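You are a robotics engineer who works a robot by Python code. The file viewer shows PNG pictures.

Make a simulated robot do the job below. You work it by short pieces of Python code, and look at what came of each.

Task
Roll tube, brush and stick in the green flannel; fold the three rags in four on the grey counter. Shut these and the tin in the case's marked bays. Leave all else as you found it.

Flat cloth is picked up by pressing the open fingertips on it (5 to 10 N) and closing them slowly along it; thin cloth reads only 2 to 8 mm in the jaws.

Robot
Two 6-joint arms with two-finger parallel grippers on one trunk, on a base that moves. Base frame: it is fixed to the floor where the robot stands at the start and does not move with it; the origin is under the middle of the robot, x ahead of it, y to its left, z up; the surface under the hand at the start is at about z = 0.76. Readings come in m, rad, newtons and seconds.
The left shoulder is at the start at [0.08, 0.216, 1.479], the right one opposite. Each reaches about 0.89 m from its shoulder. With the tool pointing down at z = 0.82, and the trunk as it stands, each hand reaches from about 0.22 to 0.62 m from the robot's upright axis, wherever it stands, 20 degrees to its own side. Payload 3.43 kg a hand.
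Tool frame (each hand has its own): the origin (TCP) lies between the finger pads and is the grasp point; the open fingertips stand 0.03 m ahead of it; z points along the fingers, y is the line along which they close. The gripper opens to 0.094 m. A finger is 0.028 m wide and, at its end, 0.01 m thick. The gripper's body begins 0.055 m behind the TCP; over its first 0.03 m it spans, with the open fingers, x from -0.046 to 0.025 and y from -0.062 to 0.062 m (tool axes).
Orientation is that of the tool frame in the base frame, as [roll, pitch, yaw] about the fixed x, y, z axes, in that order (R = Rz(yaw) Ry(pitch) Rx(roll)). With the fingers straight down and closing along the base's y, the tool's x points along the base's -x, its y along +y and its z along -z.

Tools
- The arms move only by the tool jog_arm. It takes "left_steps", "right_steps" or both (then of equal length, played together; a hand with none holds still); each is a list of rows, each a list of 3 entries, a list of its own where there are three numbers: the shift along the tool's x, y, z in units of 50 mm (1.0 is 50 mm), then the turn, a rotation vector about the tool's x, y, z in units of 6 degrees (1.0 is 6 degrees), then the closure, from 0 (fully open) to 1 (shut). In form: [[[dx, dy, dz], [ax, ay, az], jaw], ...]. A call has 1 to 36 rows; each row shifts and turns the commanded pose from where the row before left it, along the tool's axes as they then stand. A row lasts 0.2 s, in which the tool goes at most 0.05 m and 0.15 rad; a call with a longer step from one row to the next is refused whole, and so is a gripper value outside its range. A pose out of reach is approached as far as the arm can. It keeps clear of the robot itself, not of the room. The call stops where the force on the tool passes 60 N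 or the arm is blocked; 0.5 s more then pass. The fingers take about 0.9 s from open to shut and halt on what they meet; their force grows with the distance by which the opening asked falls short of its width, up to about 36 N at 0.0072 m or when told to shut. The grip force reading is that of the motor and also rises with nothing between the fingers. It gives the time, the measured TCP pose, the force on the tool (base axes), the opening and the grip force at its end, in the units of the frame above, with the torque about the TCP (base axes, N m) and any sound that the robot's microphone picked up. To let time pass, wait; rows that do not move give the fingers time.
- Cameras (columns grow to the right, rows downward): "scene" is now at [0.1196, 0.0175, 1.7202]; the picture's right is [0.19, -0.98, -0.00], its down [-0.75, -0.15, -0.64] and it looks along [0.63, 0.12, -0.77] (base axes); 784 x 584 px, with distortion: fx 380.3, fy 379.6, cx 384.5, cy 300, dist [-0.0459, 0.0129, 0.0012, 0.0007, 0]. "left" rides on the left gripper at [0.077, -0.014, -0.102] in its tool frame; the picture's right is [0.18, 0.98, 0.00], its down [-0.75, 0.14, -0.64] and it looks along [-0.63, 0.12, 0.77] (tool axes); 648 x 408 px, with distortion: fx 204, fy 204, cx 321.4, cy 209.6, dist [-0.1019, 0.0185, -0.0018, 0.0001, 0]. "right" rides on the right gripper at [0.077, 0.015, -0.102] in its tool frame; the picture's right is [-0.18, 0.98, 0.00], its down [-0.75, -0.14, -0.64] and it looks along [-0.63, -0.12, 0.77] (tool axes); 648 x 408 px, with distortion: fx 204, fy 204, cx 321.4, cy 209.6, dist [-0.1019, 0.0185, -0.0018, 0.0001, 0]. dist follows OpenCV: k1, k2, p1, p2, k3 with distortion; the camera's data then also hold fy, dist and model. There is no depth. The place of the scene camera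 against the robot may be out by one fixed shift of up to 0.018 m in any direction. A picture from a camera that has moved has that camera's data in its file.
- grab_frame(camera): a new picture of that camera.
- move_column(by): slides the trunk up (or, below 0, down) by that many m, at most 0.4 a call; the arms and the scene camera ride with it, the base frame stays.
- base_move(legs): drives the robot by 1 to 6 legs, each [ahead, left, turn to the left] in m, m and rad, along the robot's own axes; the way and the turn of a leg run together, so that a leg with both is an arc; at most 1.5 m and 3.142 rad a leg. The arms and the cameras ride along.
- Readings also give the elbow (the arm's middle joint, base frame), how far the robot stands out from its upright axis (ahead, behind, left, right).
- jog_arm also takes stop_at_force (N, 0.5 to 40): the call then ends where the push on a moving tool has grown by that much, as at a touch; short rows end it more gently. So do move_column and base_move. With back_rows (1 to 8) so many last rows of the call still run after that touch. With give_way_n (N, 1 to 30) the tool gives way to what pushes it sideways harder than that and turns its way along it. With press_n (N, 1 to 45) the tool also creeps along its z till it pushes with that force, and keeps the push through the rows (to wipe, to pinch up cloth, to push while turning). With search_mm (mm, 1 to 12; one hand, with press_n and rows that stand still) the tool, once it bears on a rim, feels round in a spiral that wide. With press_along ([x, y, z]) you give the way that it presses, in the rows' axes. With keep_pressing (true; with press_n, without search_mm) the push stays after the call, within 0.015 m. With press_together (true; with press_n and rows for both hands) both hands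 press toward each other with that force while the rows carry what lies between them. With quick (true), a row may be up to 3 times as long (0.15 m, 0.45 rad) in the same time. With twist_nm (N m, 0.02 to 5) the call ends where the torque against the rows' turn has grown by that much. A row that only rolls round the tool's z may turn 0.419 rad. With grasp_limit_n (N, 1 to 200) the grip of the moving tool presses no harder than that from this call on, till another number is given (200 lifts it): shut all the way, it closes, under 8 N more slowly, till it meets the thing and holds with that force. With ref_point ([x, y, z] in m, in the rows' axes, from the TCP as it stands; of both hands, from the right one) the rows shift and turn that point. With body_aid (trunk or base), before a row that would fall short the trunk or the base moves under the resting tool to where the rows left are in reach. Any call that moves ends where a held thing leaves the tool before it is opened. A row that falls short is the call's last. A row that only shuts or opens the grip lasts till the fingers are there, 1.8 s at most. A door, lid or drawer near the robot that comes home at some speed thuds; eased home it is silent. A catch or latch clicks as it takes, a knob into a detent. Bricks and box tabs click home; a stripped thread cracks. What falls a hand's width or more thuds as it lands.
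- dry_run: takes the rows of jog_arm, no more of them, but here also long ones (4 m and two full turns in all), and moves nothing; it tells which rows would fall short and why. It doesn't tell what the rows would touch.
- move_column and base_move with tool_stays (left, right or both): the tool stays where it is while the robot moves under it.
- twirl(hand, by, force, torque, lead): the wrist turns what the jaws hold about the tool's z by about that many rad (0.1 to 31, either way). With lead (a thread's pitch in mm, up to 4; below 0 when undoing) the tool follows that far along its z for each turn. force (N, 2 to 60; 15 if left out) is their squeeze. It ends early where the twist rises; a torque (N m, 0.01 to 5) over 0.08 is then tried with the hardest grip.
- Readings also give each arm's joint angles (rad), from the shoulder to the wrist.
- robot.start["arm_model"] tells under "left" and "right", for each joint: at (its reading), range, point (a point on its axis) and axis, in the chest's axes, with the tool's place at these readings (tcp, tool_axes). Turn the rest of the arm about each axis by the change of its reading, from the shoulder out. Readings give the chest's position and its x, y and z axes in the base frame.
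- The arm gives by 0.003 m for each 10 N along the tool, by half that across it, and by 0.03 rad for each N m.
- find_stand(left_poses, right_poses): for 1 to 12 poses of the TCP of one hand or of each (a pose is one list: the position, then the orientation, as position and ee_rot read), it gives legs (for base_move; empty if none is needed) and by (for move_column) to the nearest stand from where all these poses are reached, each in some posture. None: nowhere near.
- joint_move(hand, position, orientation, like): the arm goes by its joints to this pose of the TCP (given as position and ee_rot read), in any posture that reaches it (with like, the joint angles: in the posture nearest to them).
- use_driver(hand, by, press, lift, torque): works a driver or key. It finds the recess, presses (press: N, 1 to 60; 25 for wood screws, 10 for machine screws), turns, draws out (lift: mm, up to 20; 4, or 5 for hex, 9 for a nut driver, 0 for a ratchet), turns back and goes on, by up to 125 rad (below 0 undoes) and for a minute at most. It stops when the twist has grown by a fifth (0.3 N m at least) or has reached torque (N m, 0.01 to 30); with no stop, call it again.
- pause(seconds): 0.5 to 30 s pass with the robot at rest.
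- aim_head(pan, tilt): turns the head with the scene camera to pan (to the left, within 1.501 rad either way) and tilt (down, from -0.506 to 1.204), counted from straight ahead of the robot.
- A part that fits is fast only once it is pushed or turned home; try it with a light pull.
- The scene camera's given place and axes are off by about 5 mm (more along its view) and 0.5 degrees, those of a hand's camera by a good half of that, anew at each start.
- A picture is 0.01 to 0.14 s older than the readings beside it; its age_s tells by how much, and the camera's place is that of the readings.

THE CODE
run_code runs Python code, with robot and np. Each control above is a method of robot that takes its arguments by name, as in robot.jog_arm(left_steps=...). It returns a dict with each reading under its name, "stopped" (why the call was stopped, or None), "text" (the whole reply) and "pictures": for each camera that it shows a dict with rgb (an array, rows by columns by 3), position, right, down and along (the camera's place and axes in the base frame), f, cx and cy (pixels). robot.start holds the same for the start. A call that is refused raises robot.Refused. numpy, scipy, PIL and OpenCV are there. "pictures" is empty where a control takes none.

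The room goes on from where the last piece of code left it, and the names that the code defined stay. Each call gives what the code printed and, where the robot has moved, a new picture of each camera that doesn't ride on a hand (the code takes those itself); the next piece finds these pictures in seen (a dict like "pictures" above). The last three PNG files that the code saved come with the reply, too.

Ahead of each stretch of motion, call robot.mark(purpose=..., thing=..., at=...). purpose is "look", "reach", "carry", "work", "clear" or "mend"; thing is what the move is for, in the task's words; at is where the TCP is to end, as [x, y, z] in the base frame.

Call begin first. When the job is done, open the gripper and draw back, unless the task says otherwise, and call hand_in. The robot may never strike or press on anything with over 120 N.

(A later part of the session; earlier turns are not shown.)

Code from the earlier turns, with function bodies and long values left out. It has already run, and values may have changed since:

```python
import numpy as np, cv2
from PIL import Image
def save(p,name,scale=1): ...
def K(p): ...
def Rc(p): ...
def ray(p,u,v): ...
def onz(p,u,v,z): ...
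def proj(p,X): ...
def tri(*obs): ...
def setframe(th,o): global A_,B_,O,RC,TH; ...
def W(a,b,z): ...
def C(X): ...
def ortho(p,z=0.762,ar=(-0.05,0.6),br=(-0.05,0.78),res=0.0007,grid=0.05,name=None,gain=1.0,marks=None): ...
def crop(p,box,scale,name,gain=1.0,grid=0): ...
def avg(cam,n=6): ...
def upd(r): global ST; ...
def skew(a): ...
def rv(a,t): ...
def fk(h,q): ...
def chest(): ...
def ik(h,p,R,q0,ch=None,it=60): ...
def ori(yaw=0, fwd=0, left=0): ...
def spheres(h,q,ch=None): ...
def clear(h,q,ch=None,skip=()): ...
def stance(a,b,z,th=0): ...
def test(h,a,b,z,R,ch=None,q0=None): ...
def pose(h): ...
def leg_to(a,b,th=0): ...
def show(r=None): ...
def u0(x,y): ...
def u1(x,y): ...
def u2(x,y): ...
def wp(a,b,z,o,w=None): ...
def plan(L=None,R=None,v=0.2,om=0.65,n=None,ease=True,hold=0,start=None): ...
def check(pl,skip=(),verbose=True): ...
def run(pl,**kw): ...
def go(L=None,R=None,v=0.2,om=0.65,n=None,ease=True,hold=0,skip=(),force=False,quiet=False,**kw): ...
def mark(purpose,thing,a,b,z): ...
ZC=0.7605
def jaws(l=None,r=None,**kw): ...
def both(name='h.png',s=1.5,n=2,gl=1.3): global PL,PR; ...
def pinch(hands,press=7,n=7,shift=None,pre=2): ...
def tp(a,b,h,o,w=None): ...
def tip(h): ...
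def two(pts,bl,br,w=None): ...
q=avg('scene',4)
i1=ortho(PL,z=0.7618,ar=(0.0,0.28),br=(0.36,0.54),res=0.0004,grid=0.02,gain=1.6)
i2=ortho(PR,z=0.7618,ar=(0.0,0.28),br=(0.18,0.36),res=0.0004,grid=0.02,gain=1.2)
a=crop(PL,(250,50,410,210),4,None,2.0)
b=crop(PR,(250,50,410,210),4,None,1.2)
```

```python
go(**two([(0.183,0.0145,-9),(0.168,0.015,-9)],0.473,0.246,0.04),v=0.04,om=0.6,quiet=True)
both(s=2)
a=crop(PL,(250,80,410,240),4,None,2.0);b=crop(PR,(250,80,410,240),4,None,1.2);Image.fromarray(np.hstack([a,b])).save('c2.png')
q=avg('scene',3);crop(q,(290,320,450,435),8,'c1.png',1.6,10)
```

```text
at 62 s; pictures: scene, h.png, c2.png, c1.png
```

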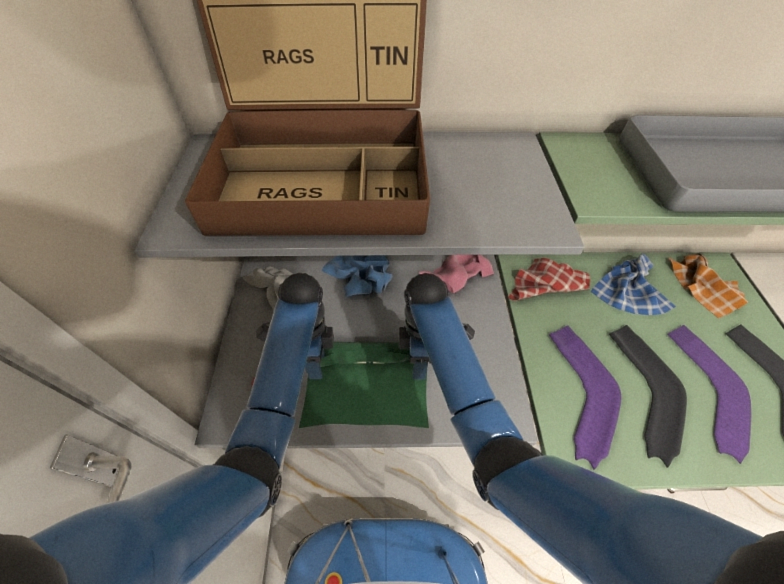

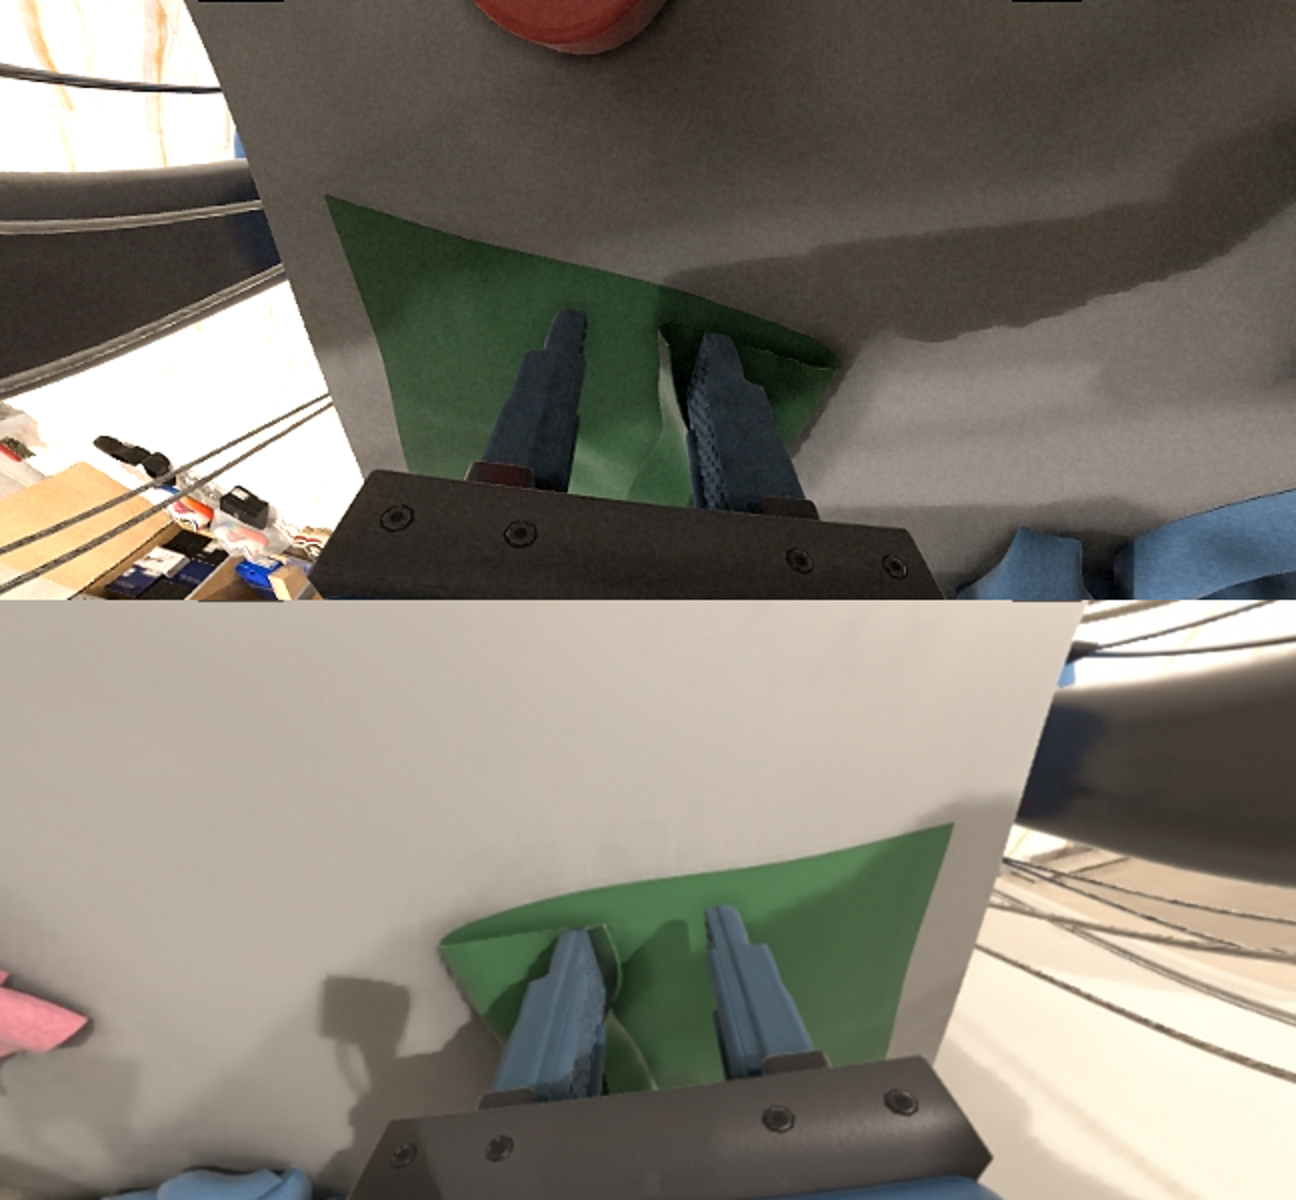

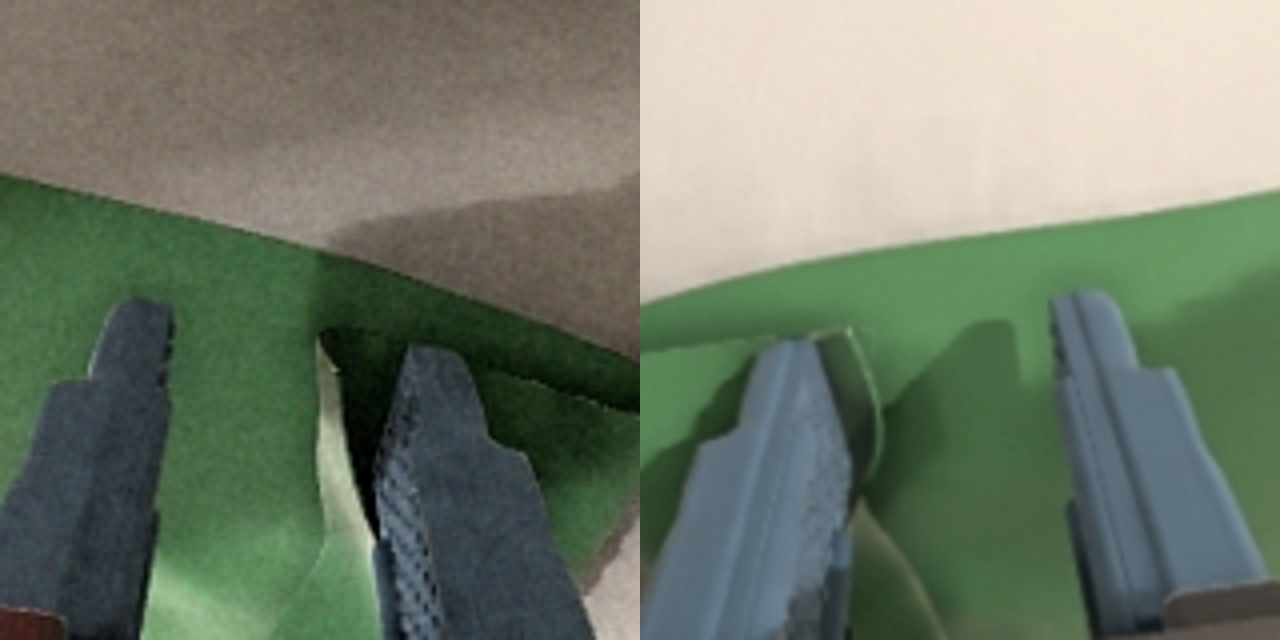

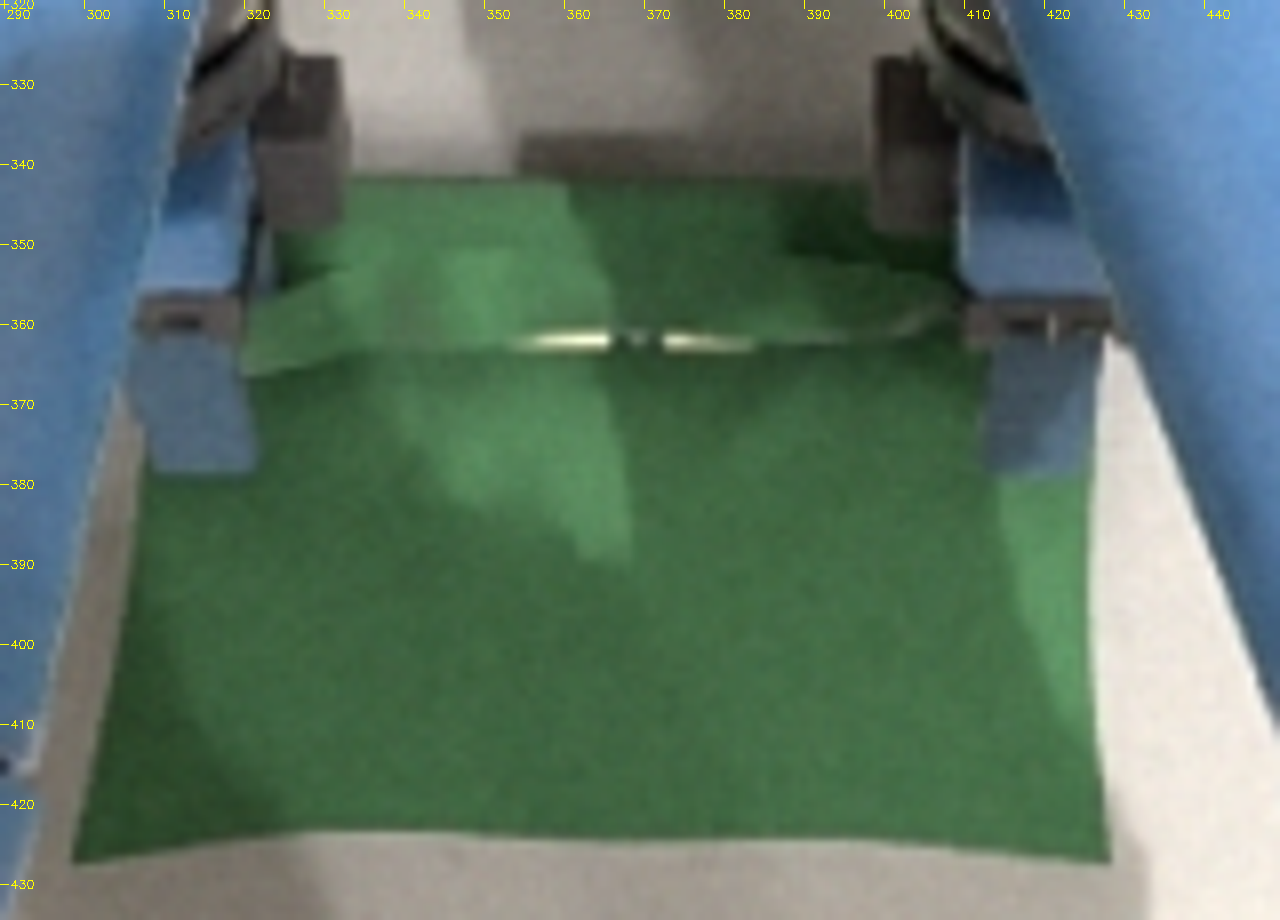

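```python
o=-9
go(L=[tp(0.163,0.455,0.018,(-90,o,0)),tp(0.160,0.428,0.021,(-90,o,0))],R=[tp(0.163,0.263,0.018,(90,o,0)),tp(0.160,0.290,0.021,(90,o,0))],v=0.05,quiet=True)
both(s=2)
q=avg('scene',3);crop(q,(290,320,450,435),8,'c1.png',1.6,10)
```

```text
at 63 s; pictures: scene, h.png, c1.png
```

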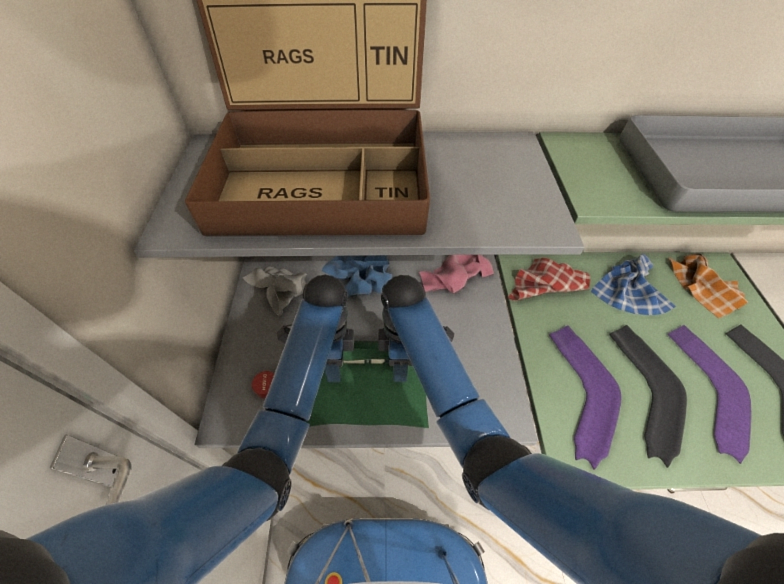

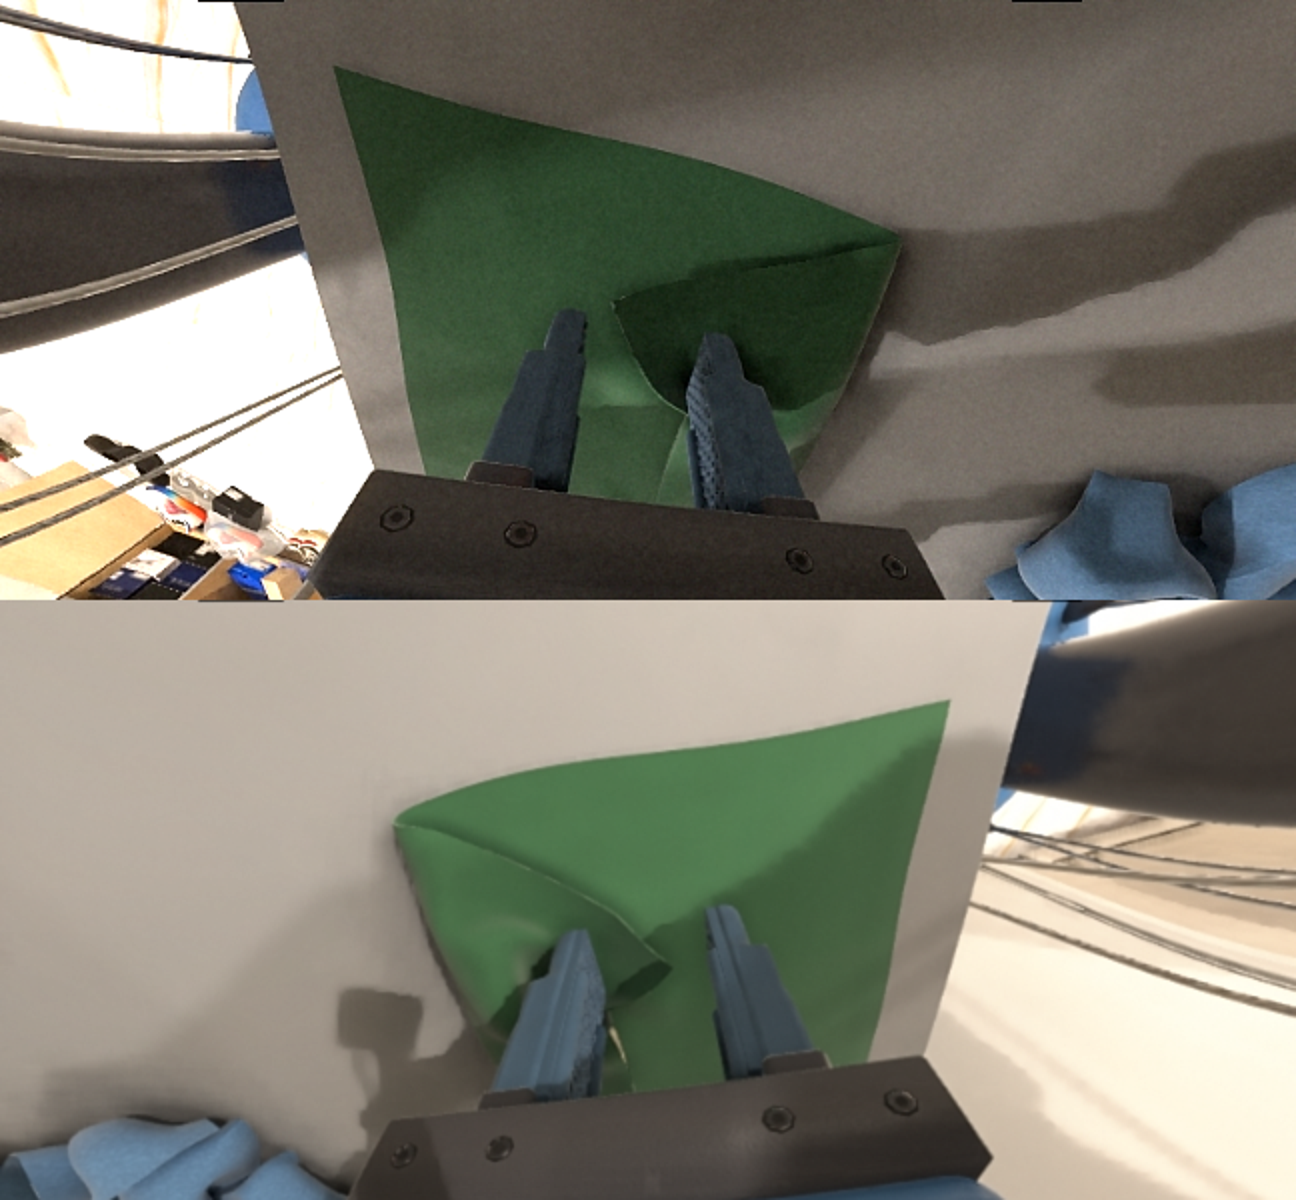

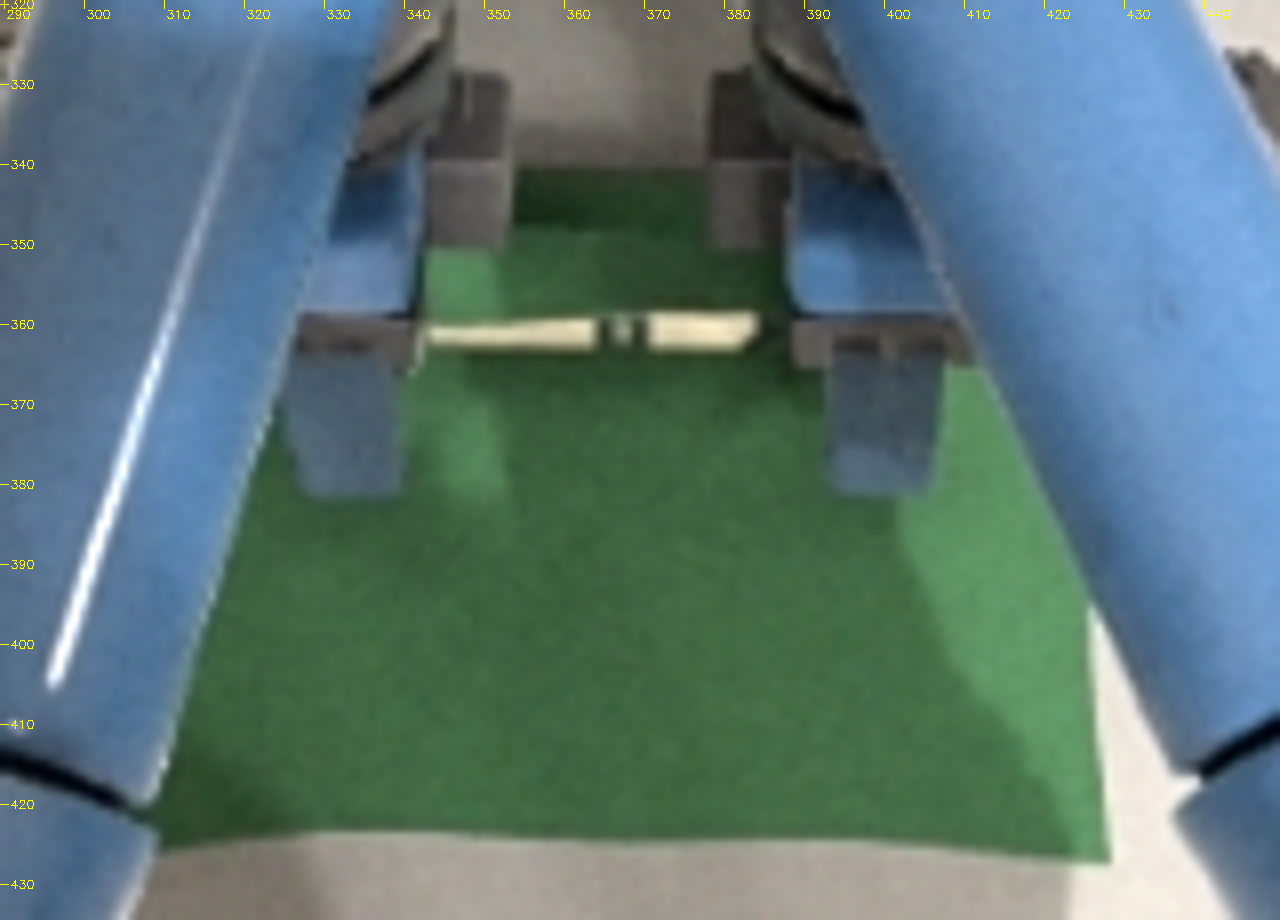

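```python
go(L=[tp(0.148,0.436,0.013,(-90,o,0)),tp(0.135,0.458,0.0095,(-90,o,0)),tp(0.12,0.472,0.012,(-90,-7,0)),tp(0.09,0.48,0.035,(-90,0,0))],
   R=[tp(0.148,0.282,0.013,(90,o,0)),tp(0.135,0.26,0.0095,(90,o,0)),tp(0.12,0.246,0.012,(90,-7,0)),tp(0.09,0.24,0.035,(90,0,0))],v=0.06,quiet=True)
both(s=2)
q=avg('scene',3);crop(q,(290,320,450,435),8,'c1.png',1.6,10)
```

```text
at 66 s; pictures: scene, h.png, c1.png
```

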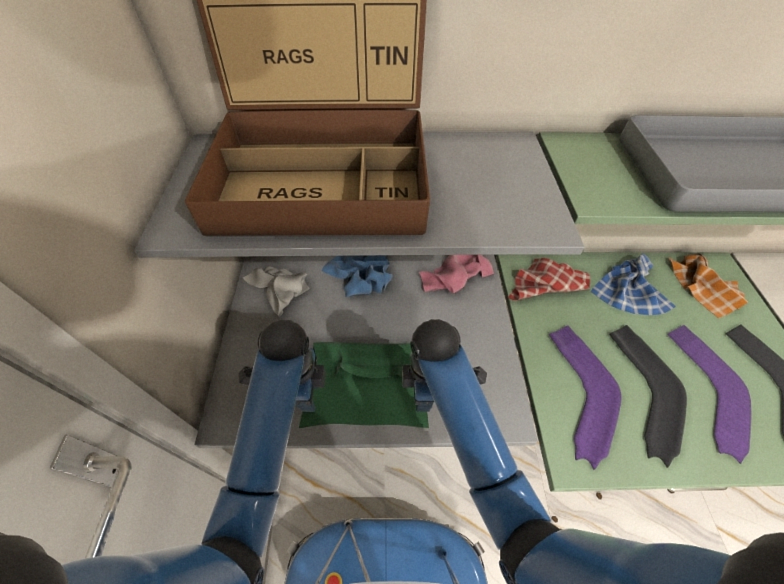

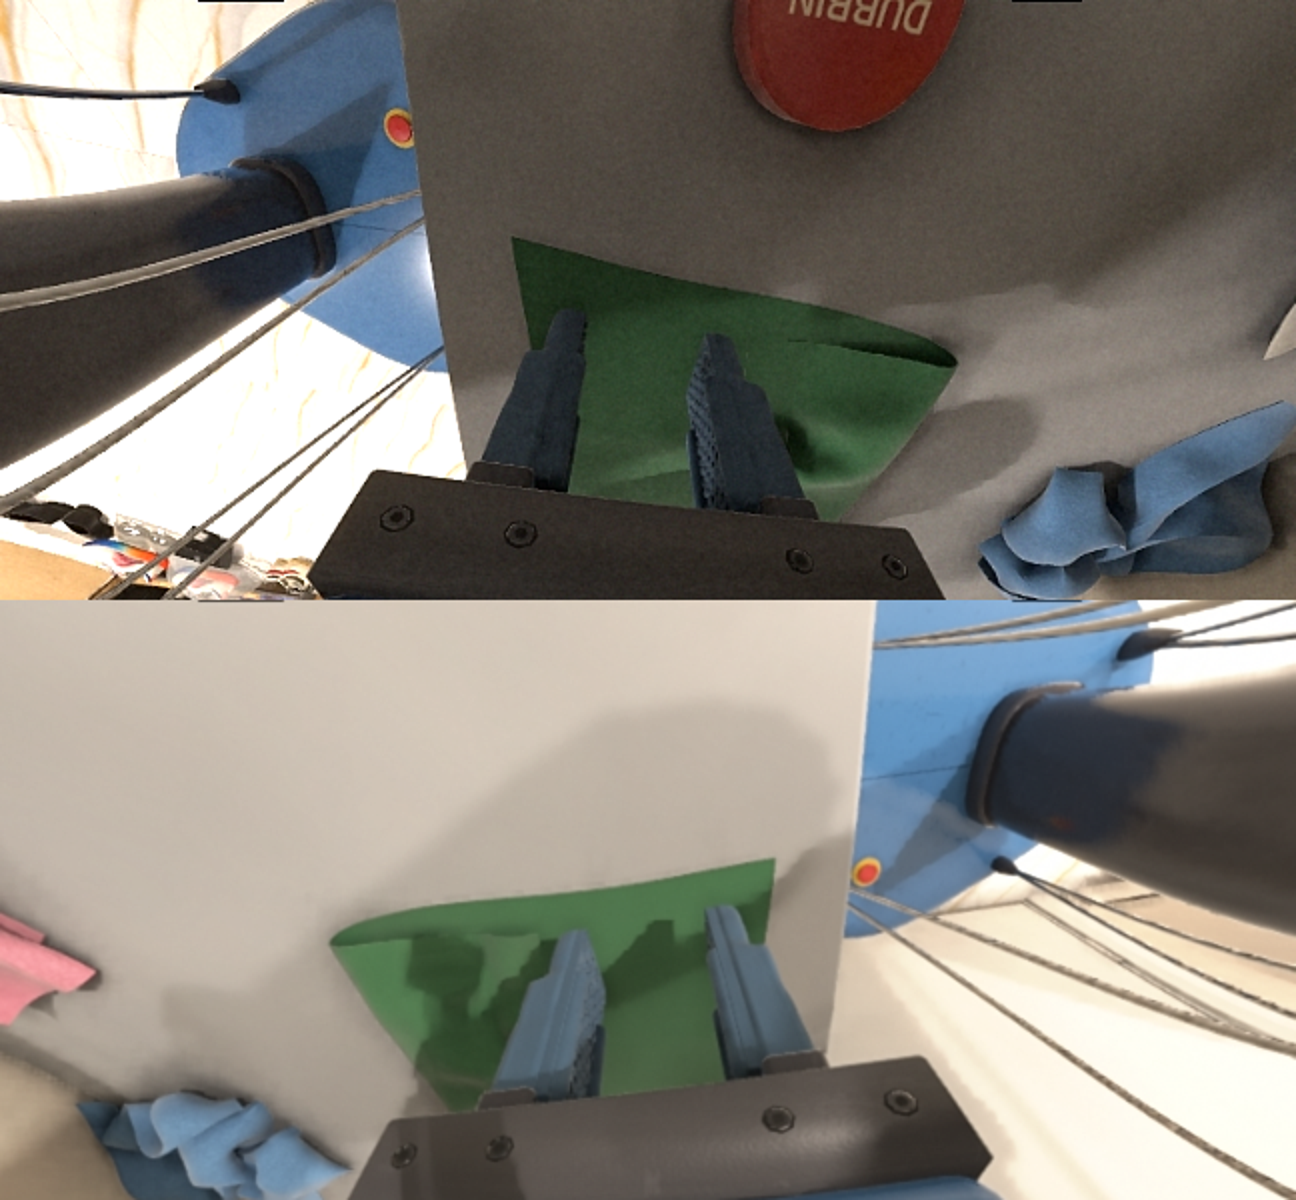

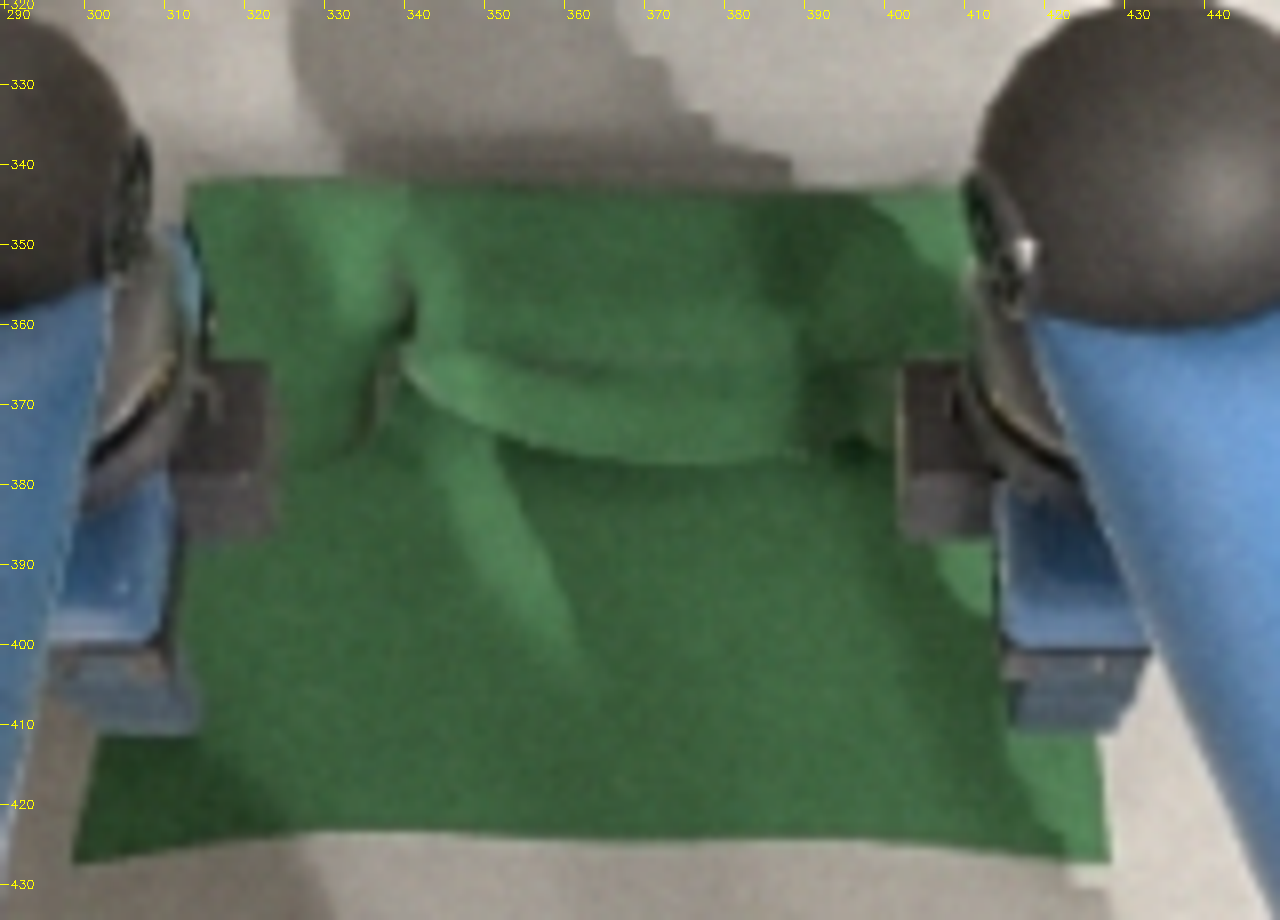

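```python
mark('reach','green flannel',0.042,0.268,0.80)
go(L=[tp(0.06,0.46,0.028,(-45,0,0),0.034),tp(0.043,0.448,0.010,(0,0,0),0.032)],R=[tp(0.06,0.256,0.028,(45,0,0),0.034),tp(0.042,0.268,0.010,(0,0,0),0.032)],v=0.12,om=0.72)
both(s=2)
i1=ortho(PL,z=0.7618,ar=(0.0,0.14),br=(0.36,0.54),res=0.0004,grid=0.02,gain=1.6);i2=ortho(PR,z=0.7618,ar=(0.0,0.14),br=(0.18,0.36),res=0.0004,grid=0.02,gain=1.2)
Image.fromarray(np.hstack([i1,i2])).save('o1.png')
```

```text
left rows 13 ikerr 0.0001@10 clear (0.063, 'upper-handle', 9) dq 0.15 qend [-0.28 -0.14  1.94 -0.   -1.8   0.28]
right rows 13 ikerr 0.0001@7 clear (0.085, 'fore-shelf', 0) dq 0.15 qend [-0.52 -0.06  1.86 -0.   -1.8   0.52]
arm-arm (0.045, 'body', 'body', 10)
t=68.8 stopped=None
 left C=[0.0428 0.4476 0.7997] w=0.0337 gf=0.1 F=[-1.6  1.3  1.9]
 right C=[0.0426 0.2677 0.8005] w=0.0339 gf=0.1 F=[-1.1  1.3 -0.8]
 chest [-0.327  0.317  1.333]
 left joints allow a turn about the tool's z of: [3.142, -2.618]
 right joints allow a turn about the tool's z of: [2.443, -3.491]
at 69 s; pictures: scene, h.png, o1.png
```

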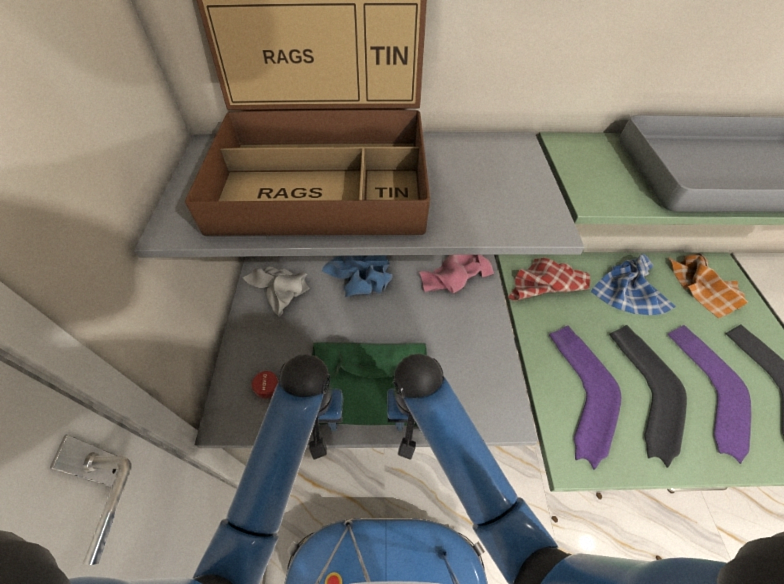

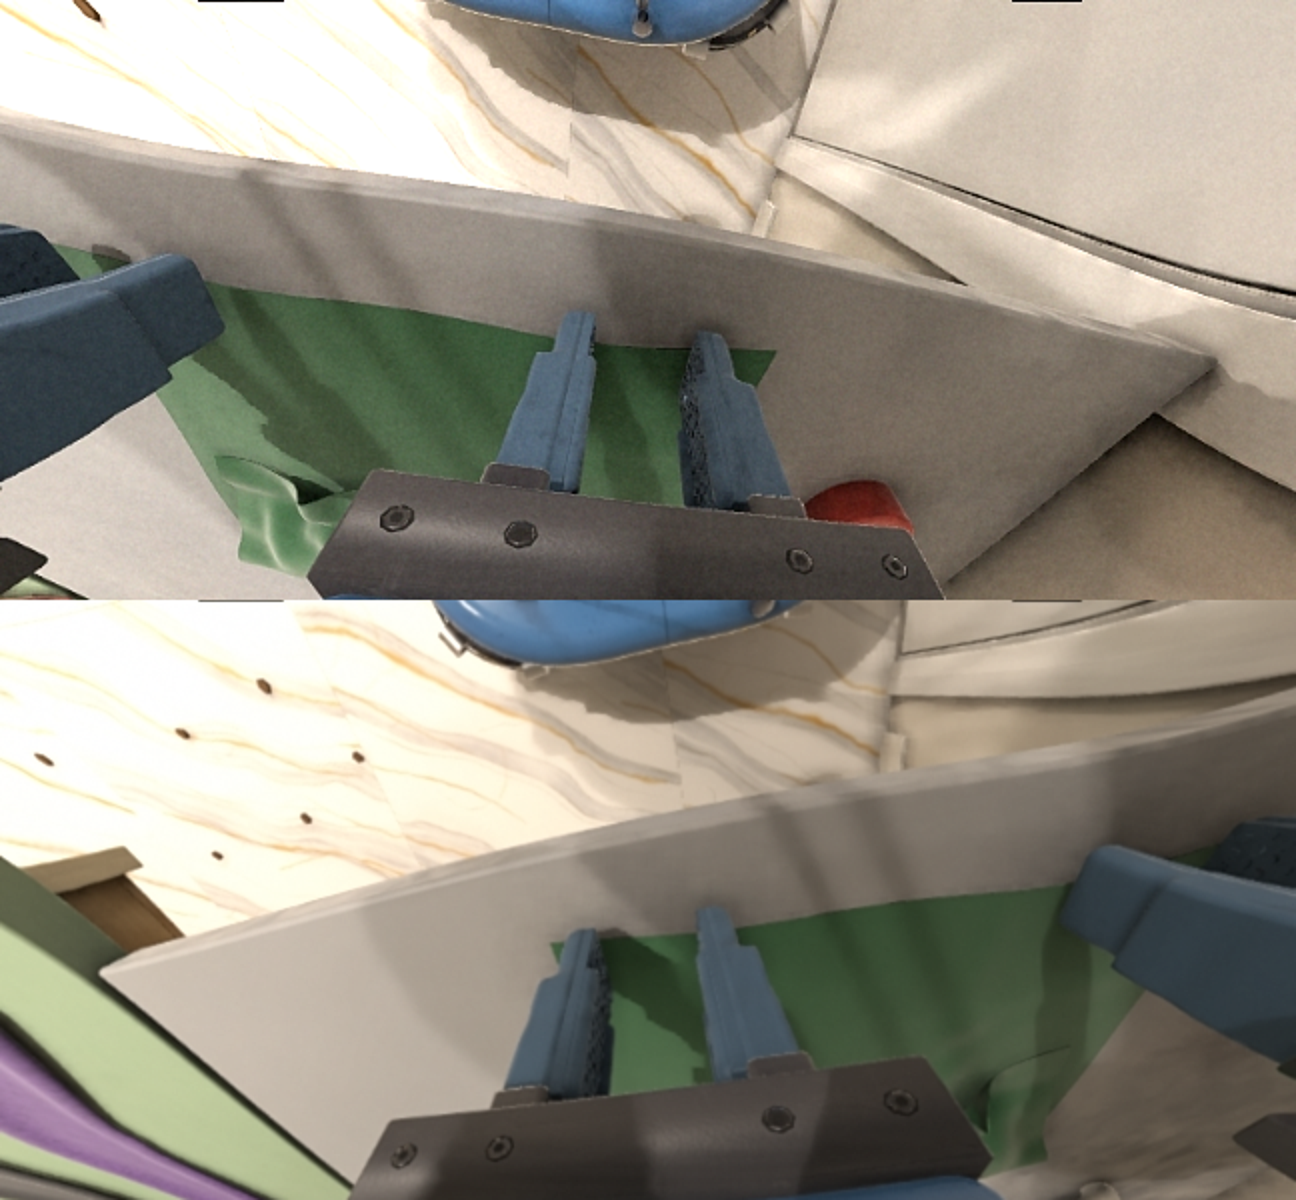

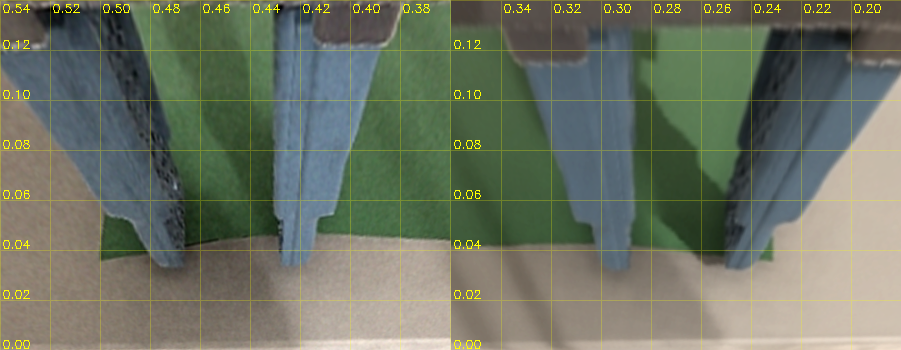

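```python
mark('work','green flannel',0.043,0.282,0.792)
go(L=[tp(0.046,0.45,0.0025,(0,0,0))],R=[tp(0.043,0.269,0.0025,(0,0,0))],n=1,ease=False,quiet=True)
pinch(['left','right'],press=6,n=6,shift={'left':[0,-0.015,0],'right':[0,0.015,0]},pre=1); both(s=2)
```

```text
t=71.3 stopped=None
 left C=[0.0458 0.435  0.7914] w=0.0000 gf=28.1 F=[-0.6  4.7  5.9]
 right C=[0.0429 0.2839 0.7912] w=0.0072 gf=12.7 F=[-1.5 -3.5  4.4]
 chest [-0.329  0.316  1.333]
 left joints allow a turn about the tool's z of: [3.316, -2.618]
 right joints allow a turn about the tool's z of: [2.443, -3.491]
at 71 s; pictures: scene, h.png
```

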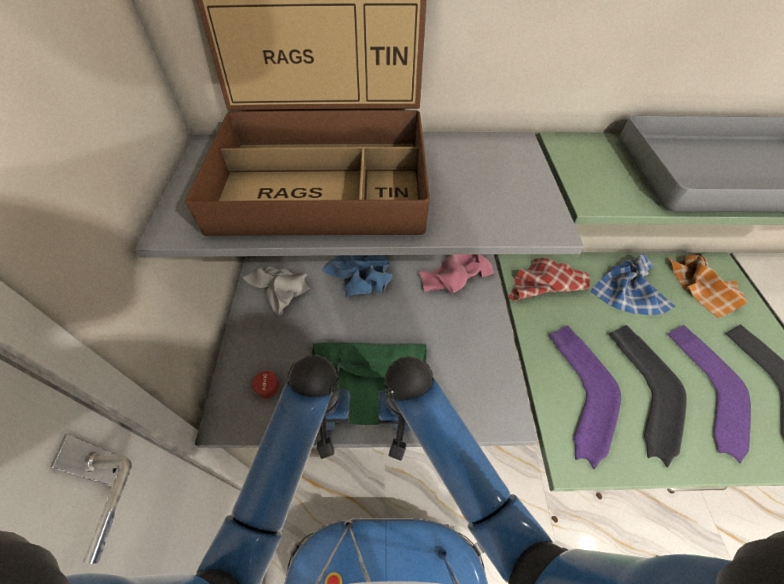

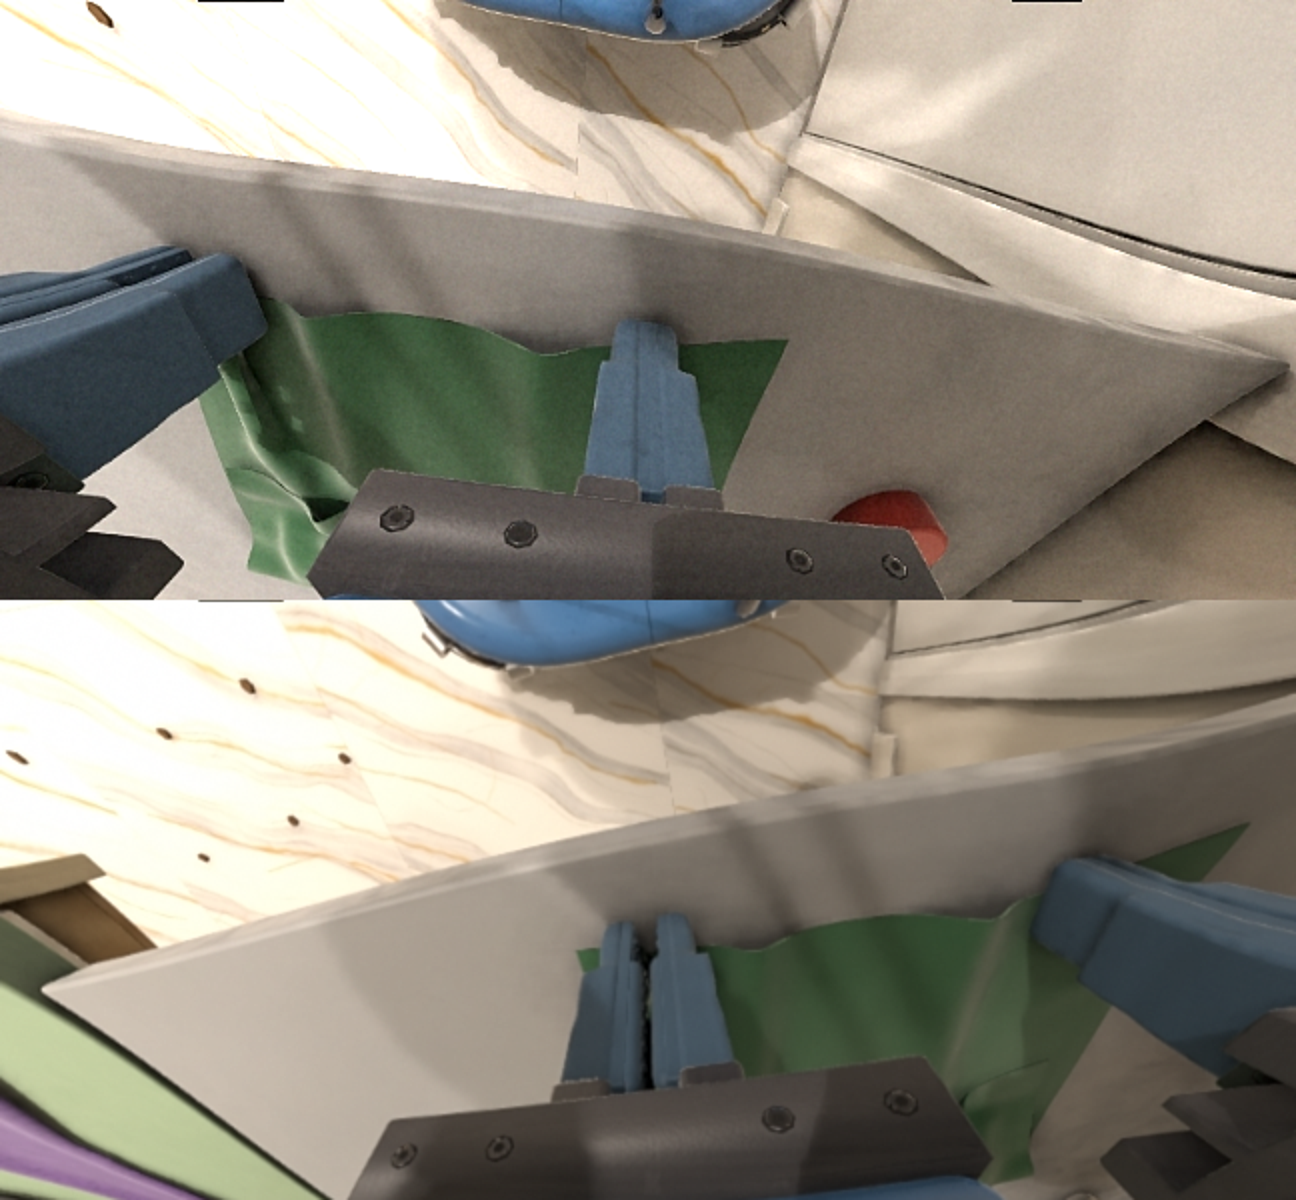

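```python
both(s=2)
i1=ortho(PL,z=0.7618,ar=(0.0,0.14),br=(0.36,0.54),res=0.0003,grid=0.02,gain=1.6);i2=ortho(PR,z=0.7618,ar=(0.0,0.14),br=(0.18,0.36),res=0.0003,grid=0.02,gain=1.2)
Image.fromarray(np.hstack([i1,i2])).save('o1.png')
r=robot.dry_run(right_steps=[[[0,0,0],[0,0,0],1]]); print(r['text'])
```

```text
every row is in reach
at 71 s; pictures: scene, h.png, o1.png
```

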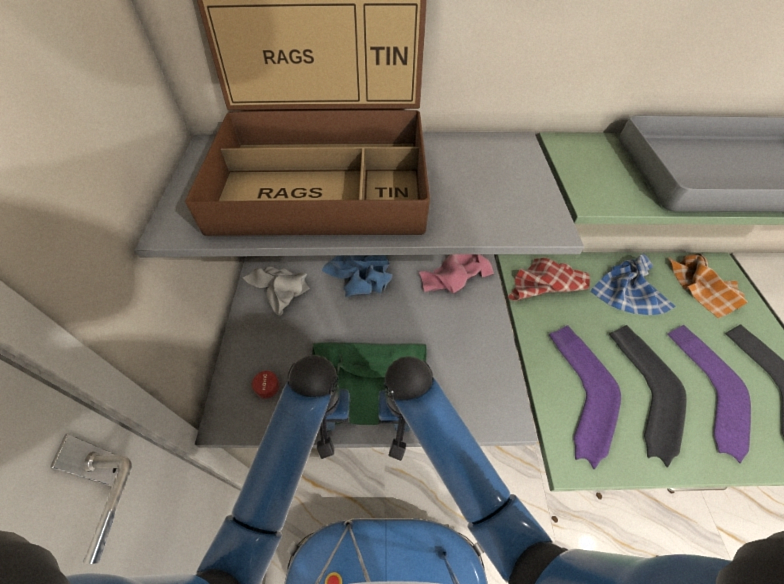

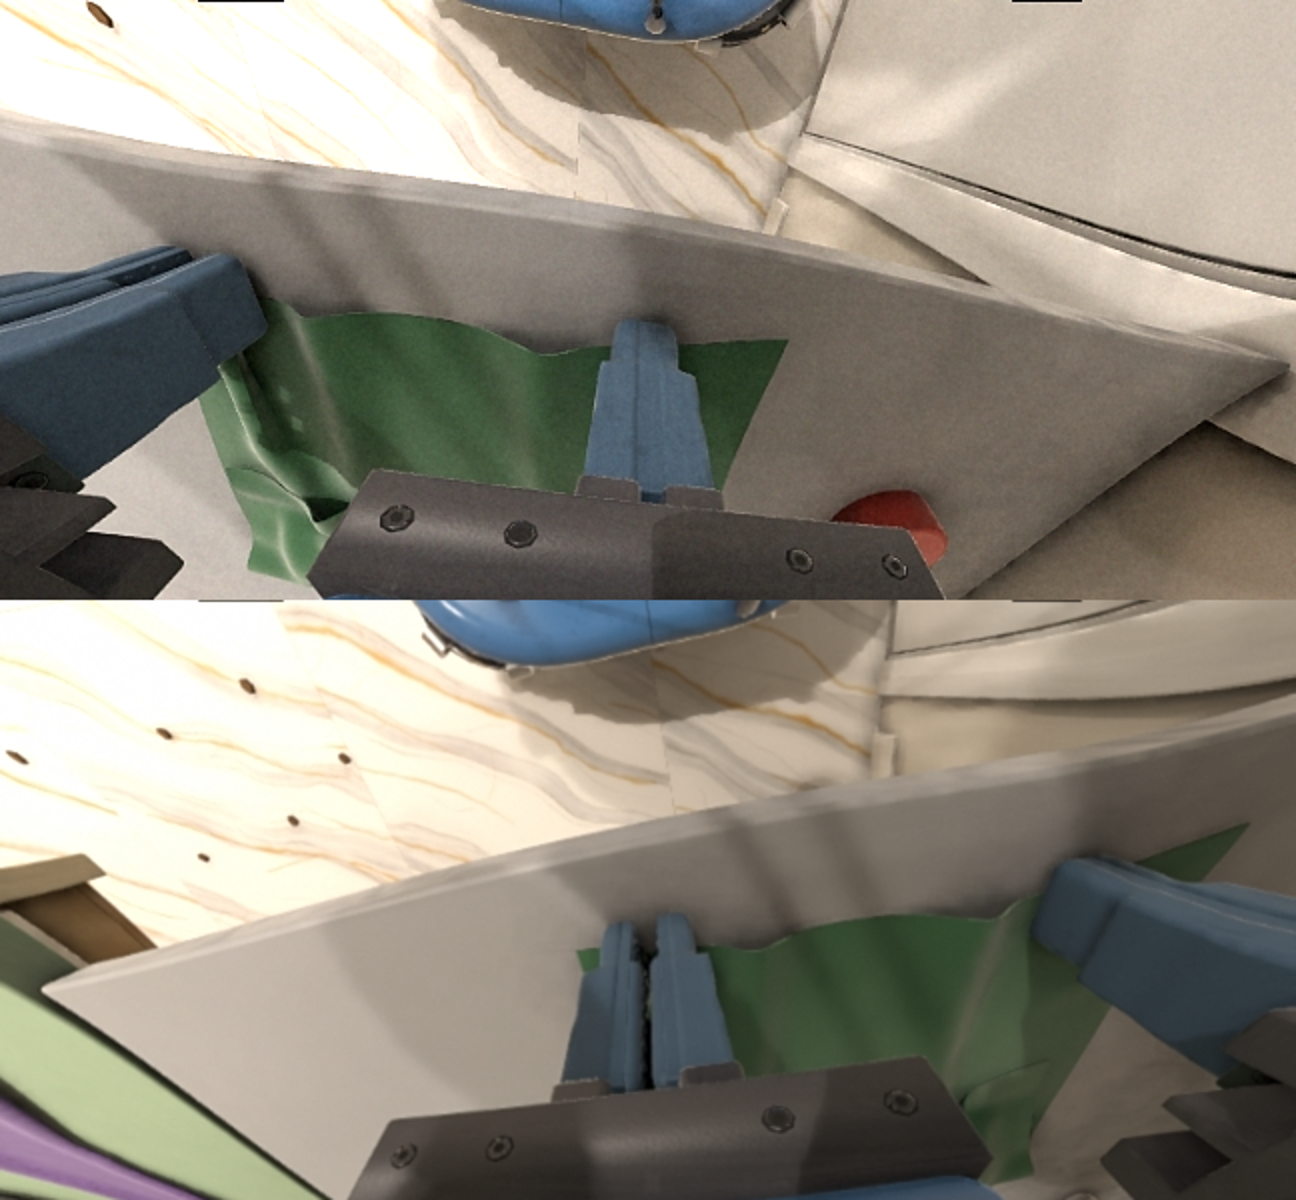

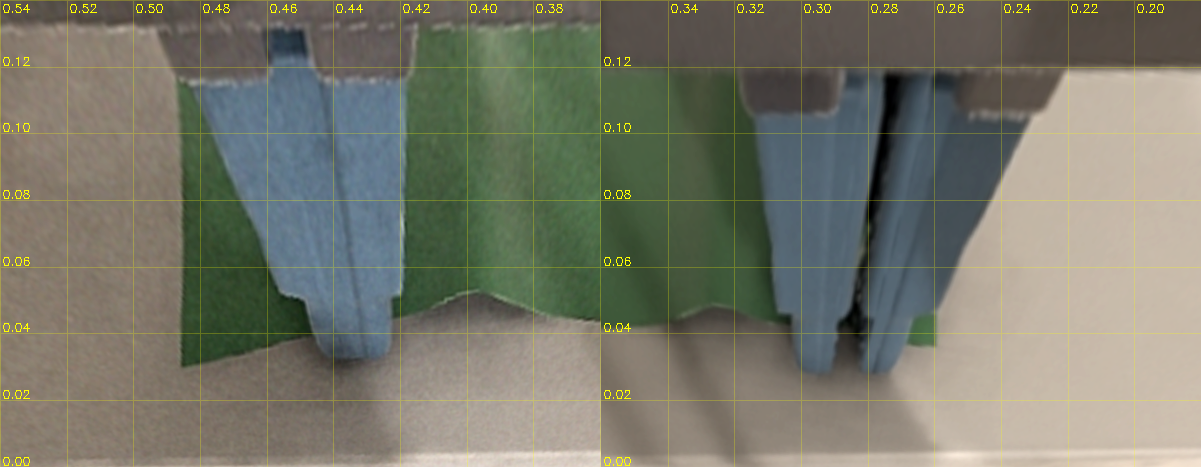

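```python
mark('mend','green flannel',0.042,0.455,0.792)
go(L=[tp(0.045,0.44,0.012,(0,0,0),0.03),tp(0.042,0.46,0.012,(0,0,0),0.04)],n=4,hold=2,quiet=True)
go(L=[tp(0.042,0.46,0.0025,(0,0,0))],n=1,ease=False,quiet=True)
pinch(['left'],press=7,n=8,shift={'left':[0,-0.006,0]},pre=2); both(s=2)
```

```text
t=76.0 stopped=None
 left C=[0.0421 0.4545 0.7915] w=0.0019 gf=35.9 F=[-1.3  3.   6.9]
 right C=[0.0428 0.2844 0.7912] w=0.0072 gf=12.8 F=[-1.7 -2.2  4. ]
 chest [-0.329  0.316  1.333]
 left joints allow a turn about the tool's z of: [3.142, -2.618]
at 76 s; pictures: scene, h.png
```

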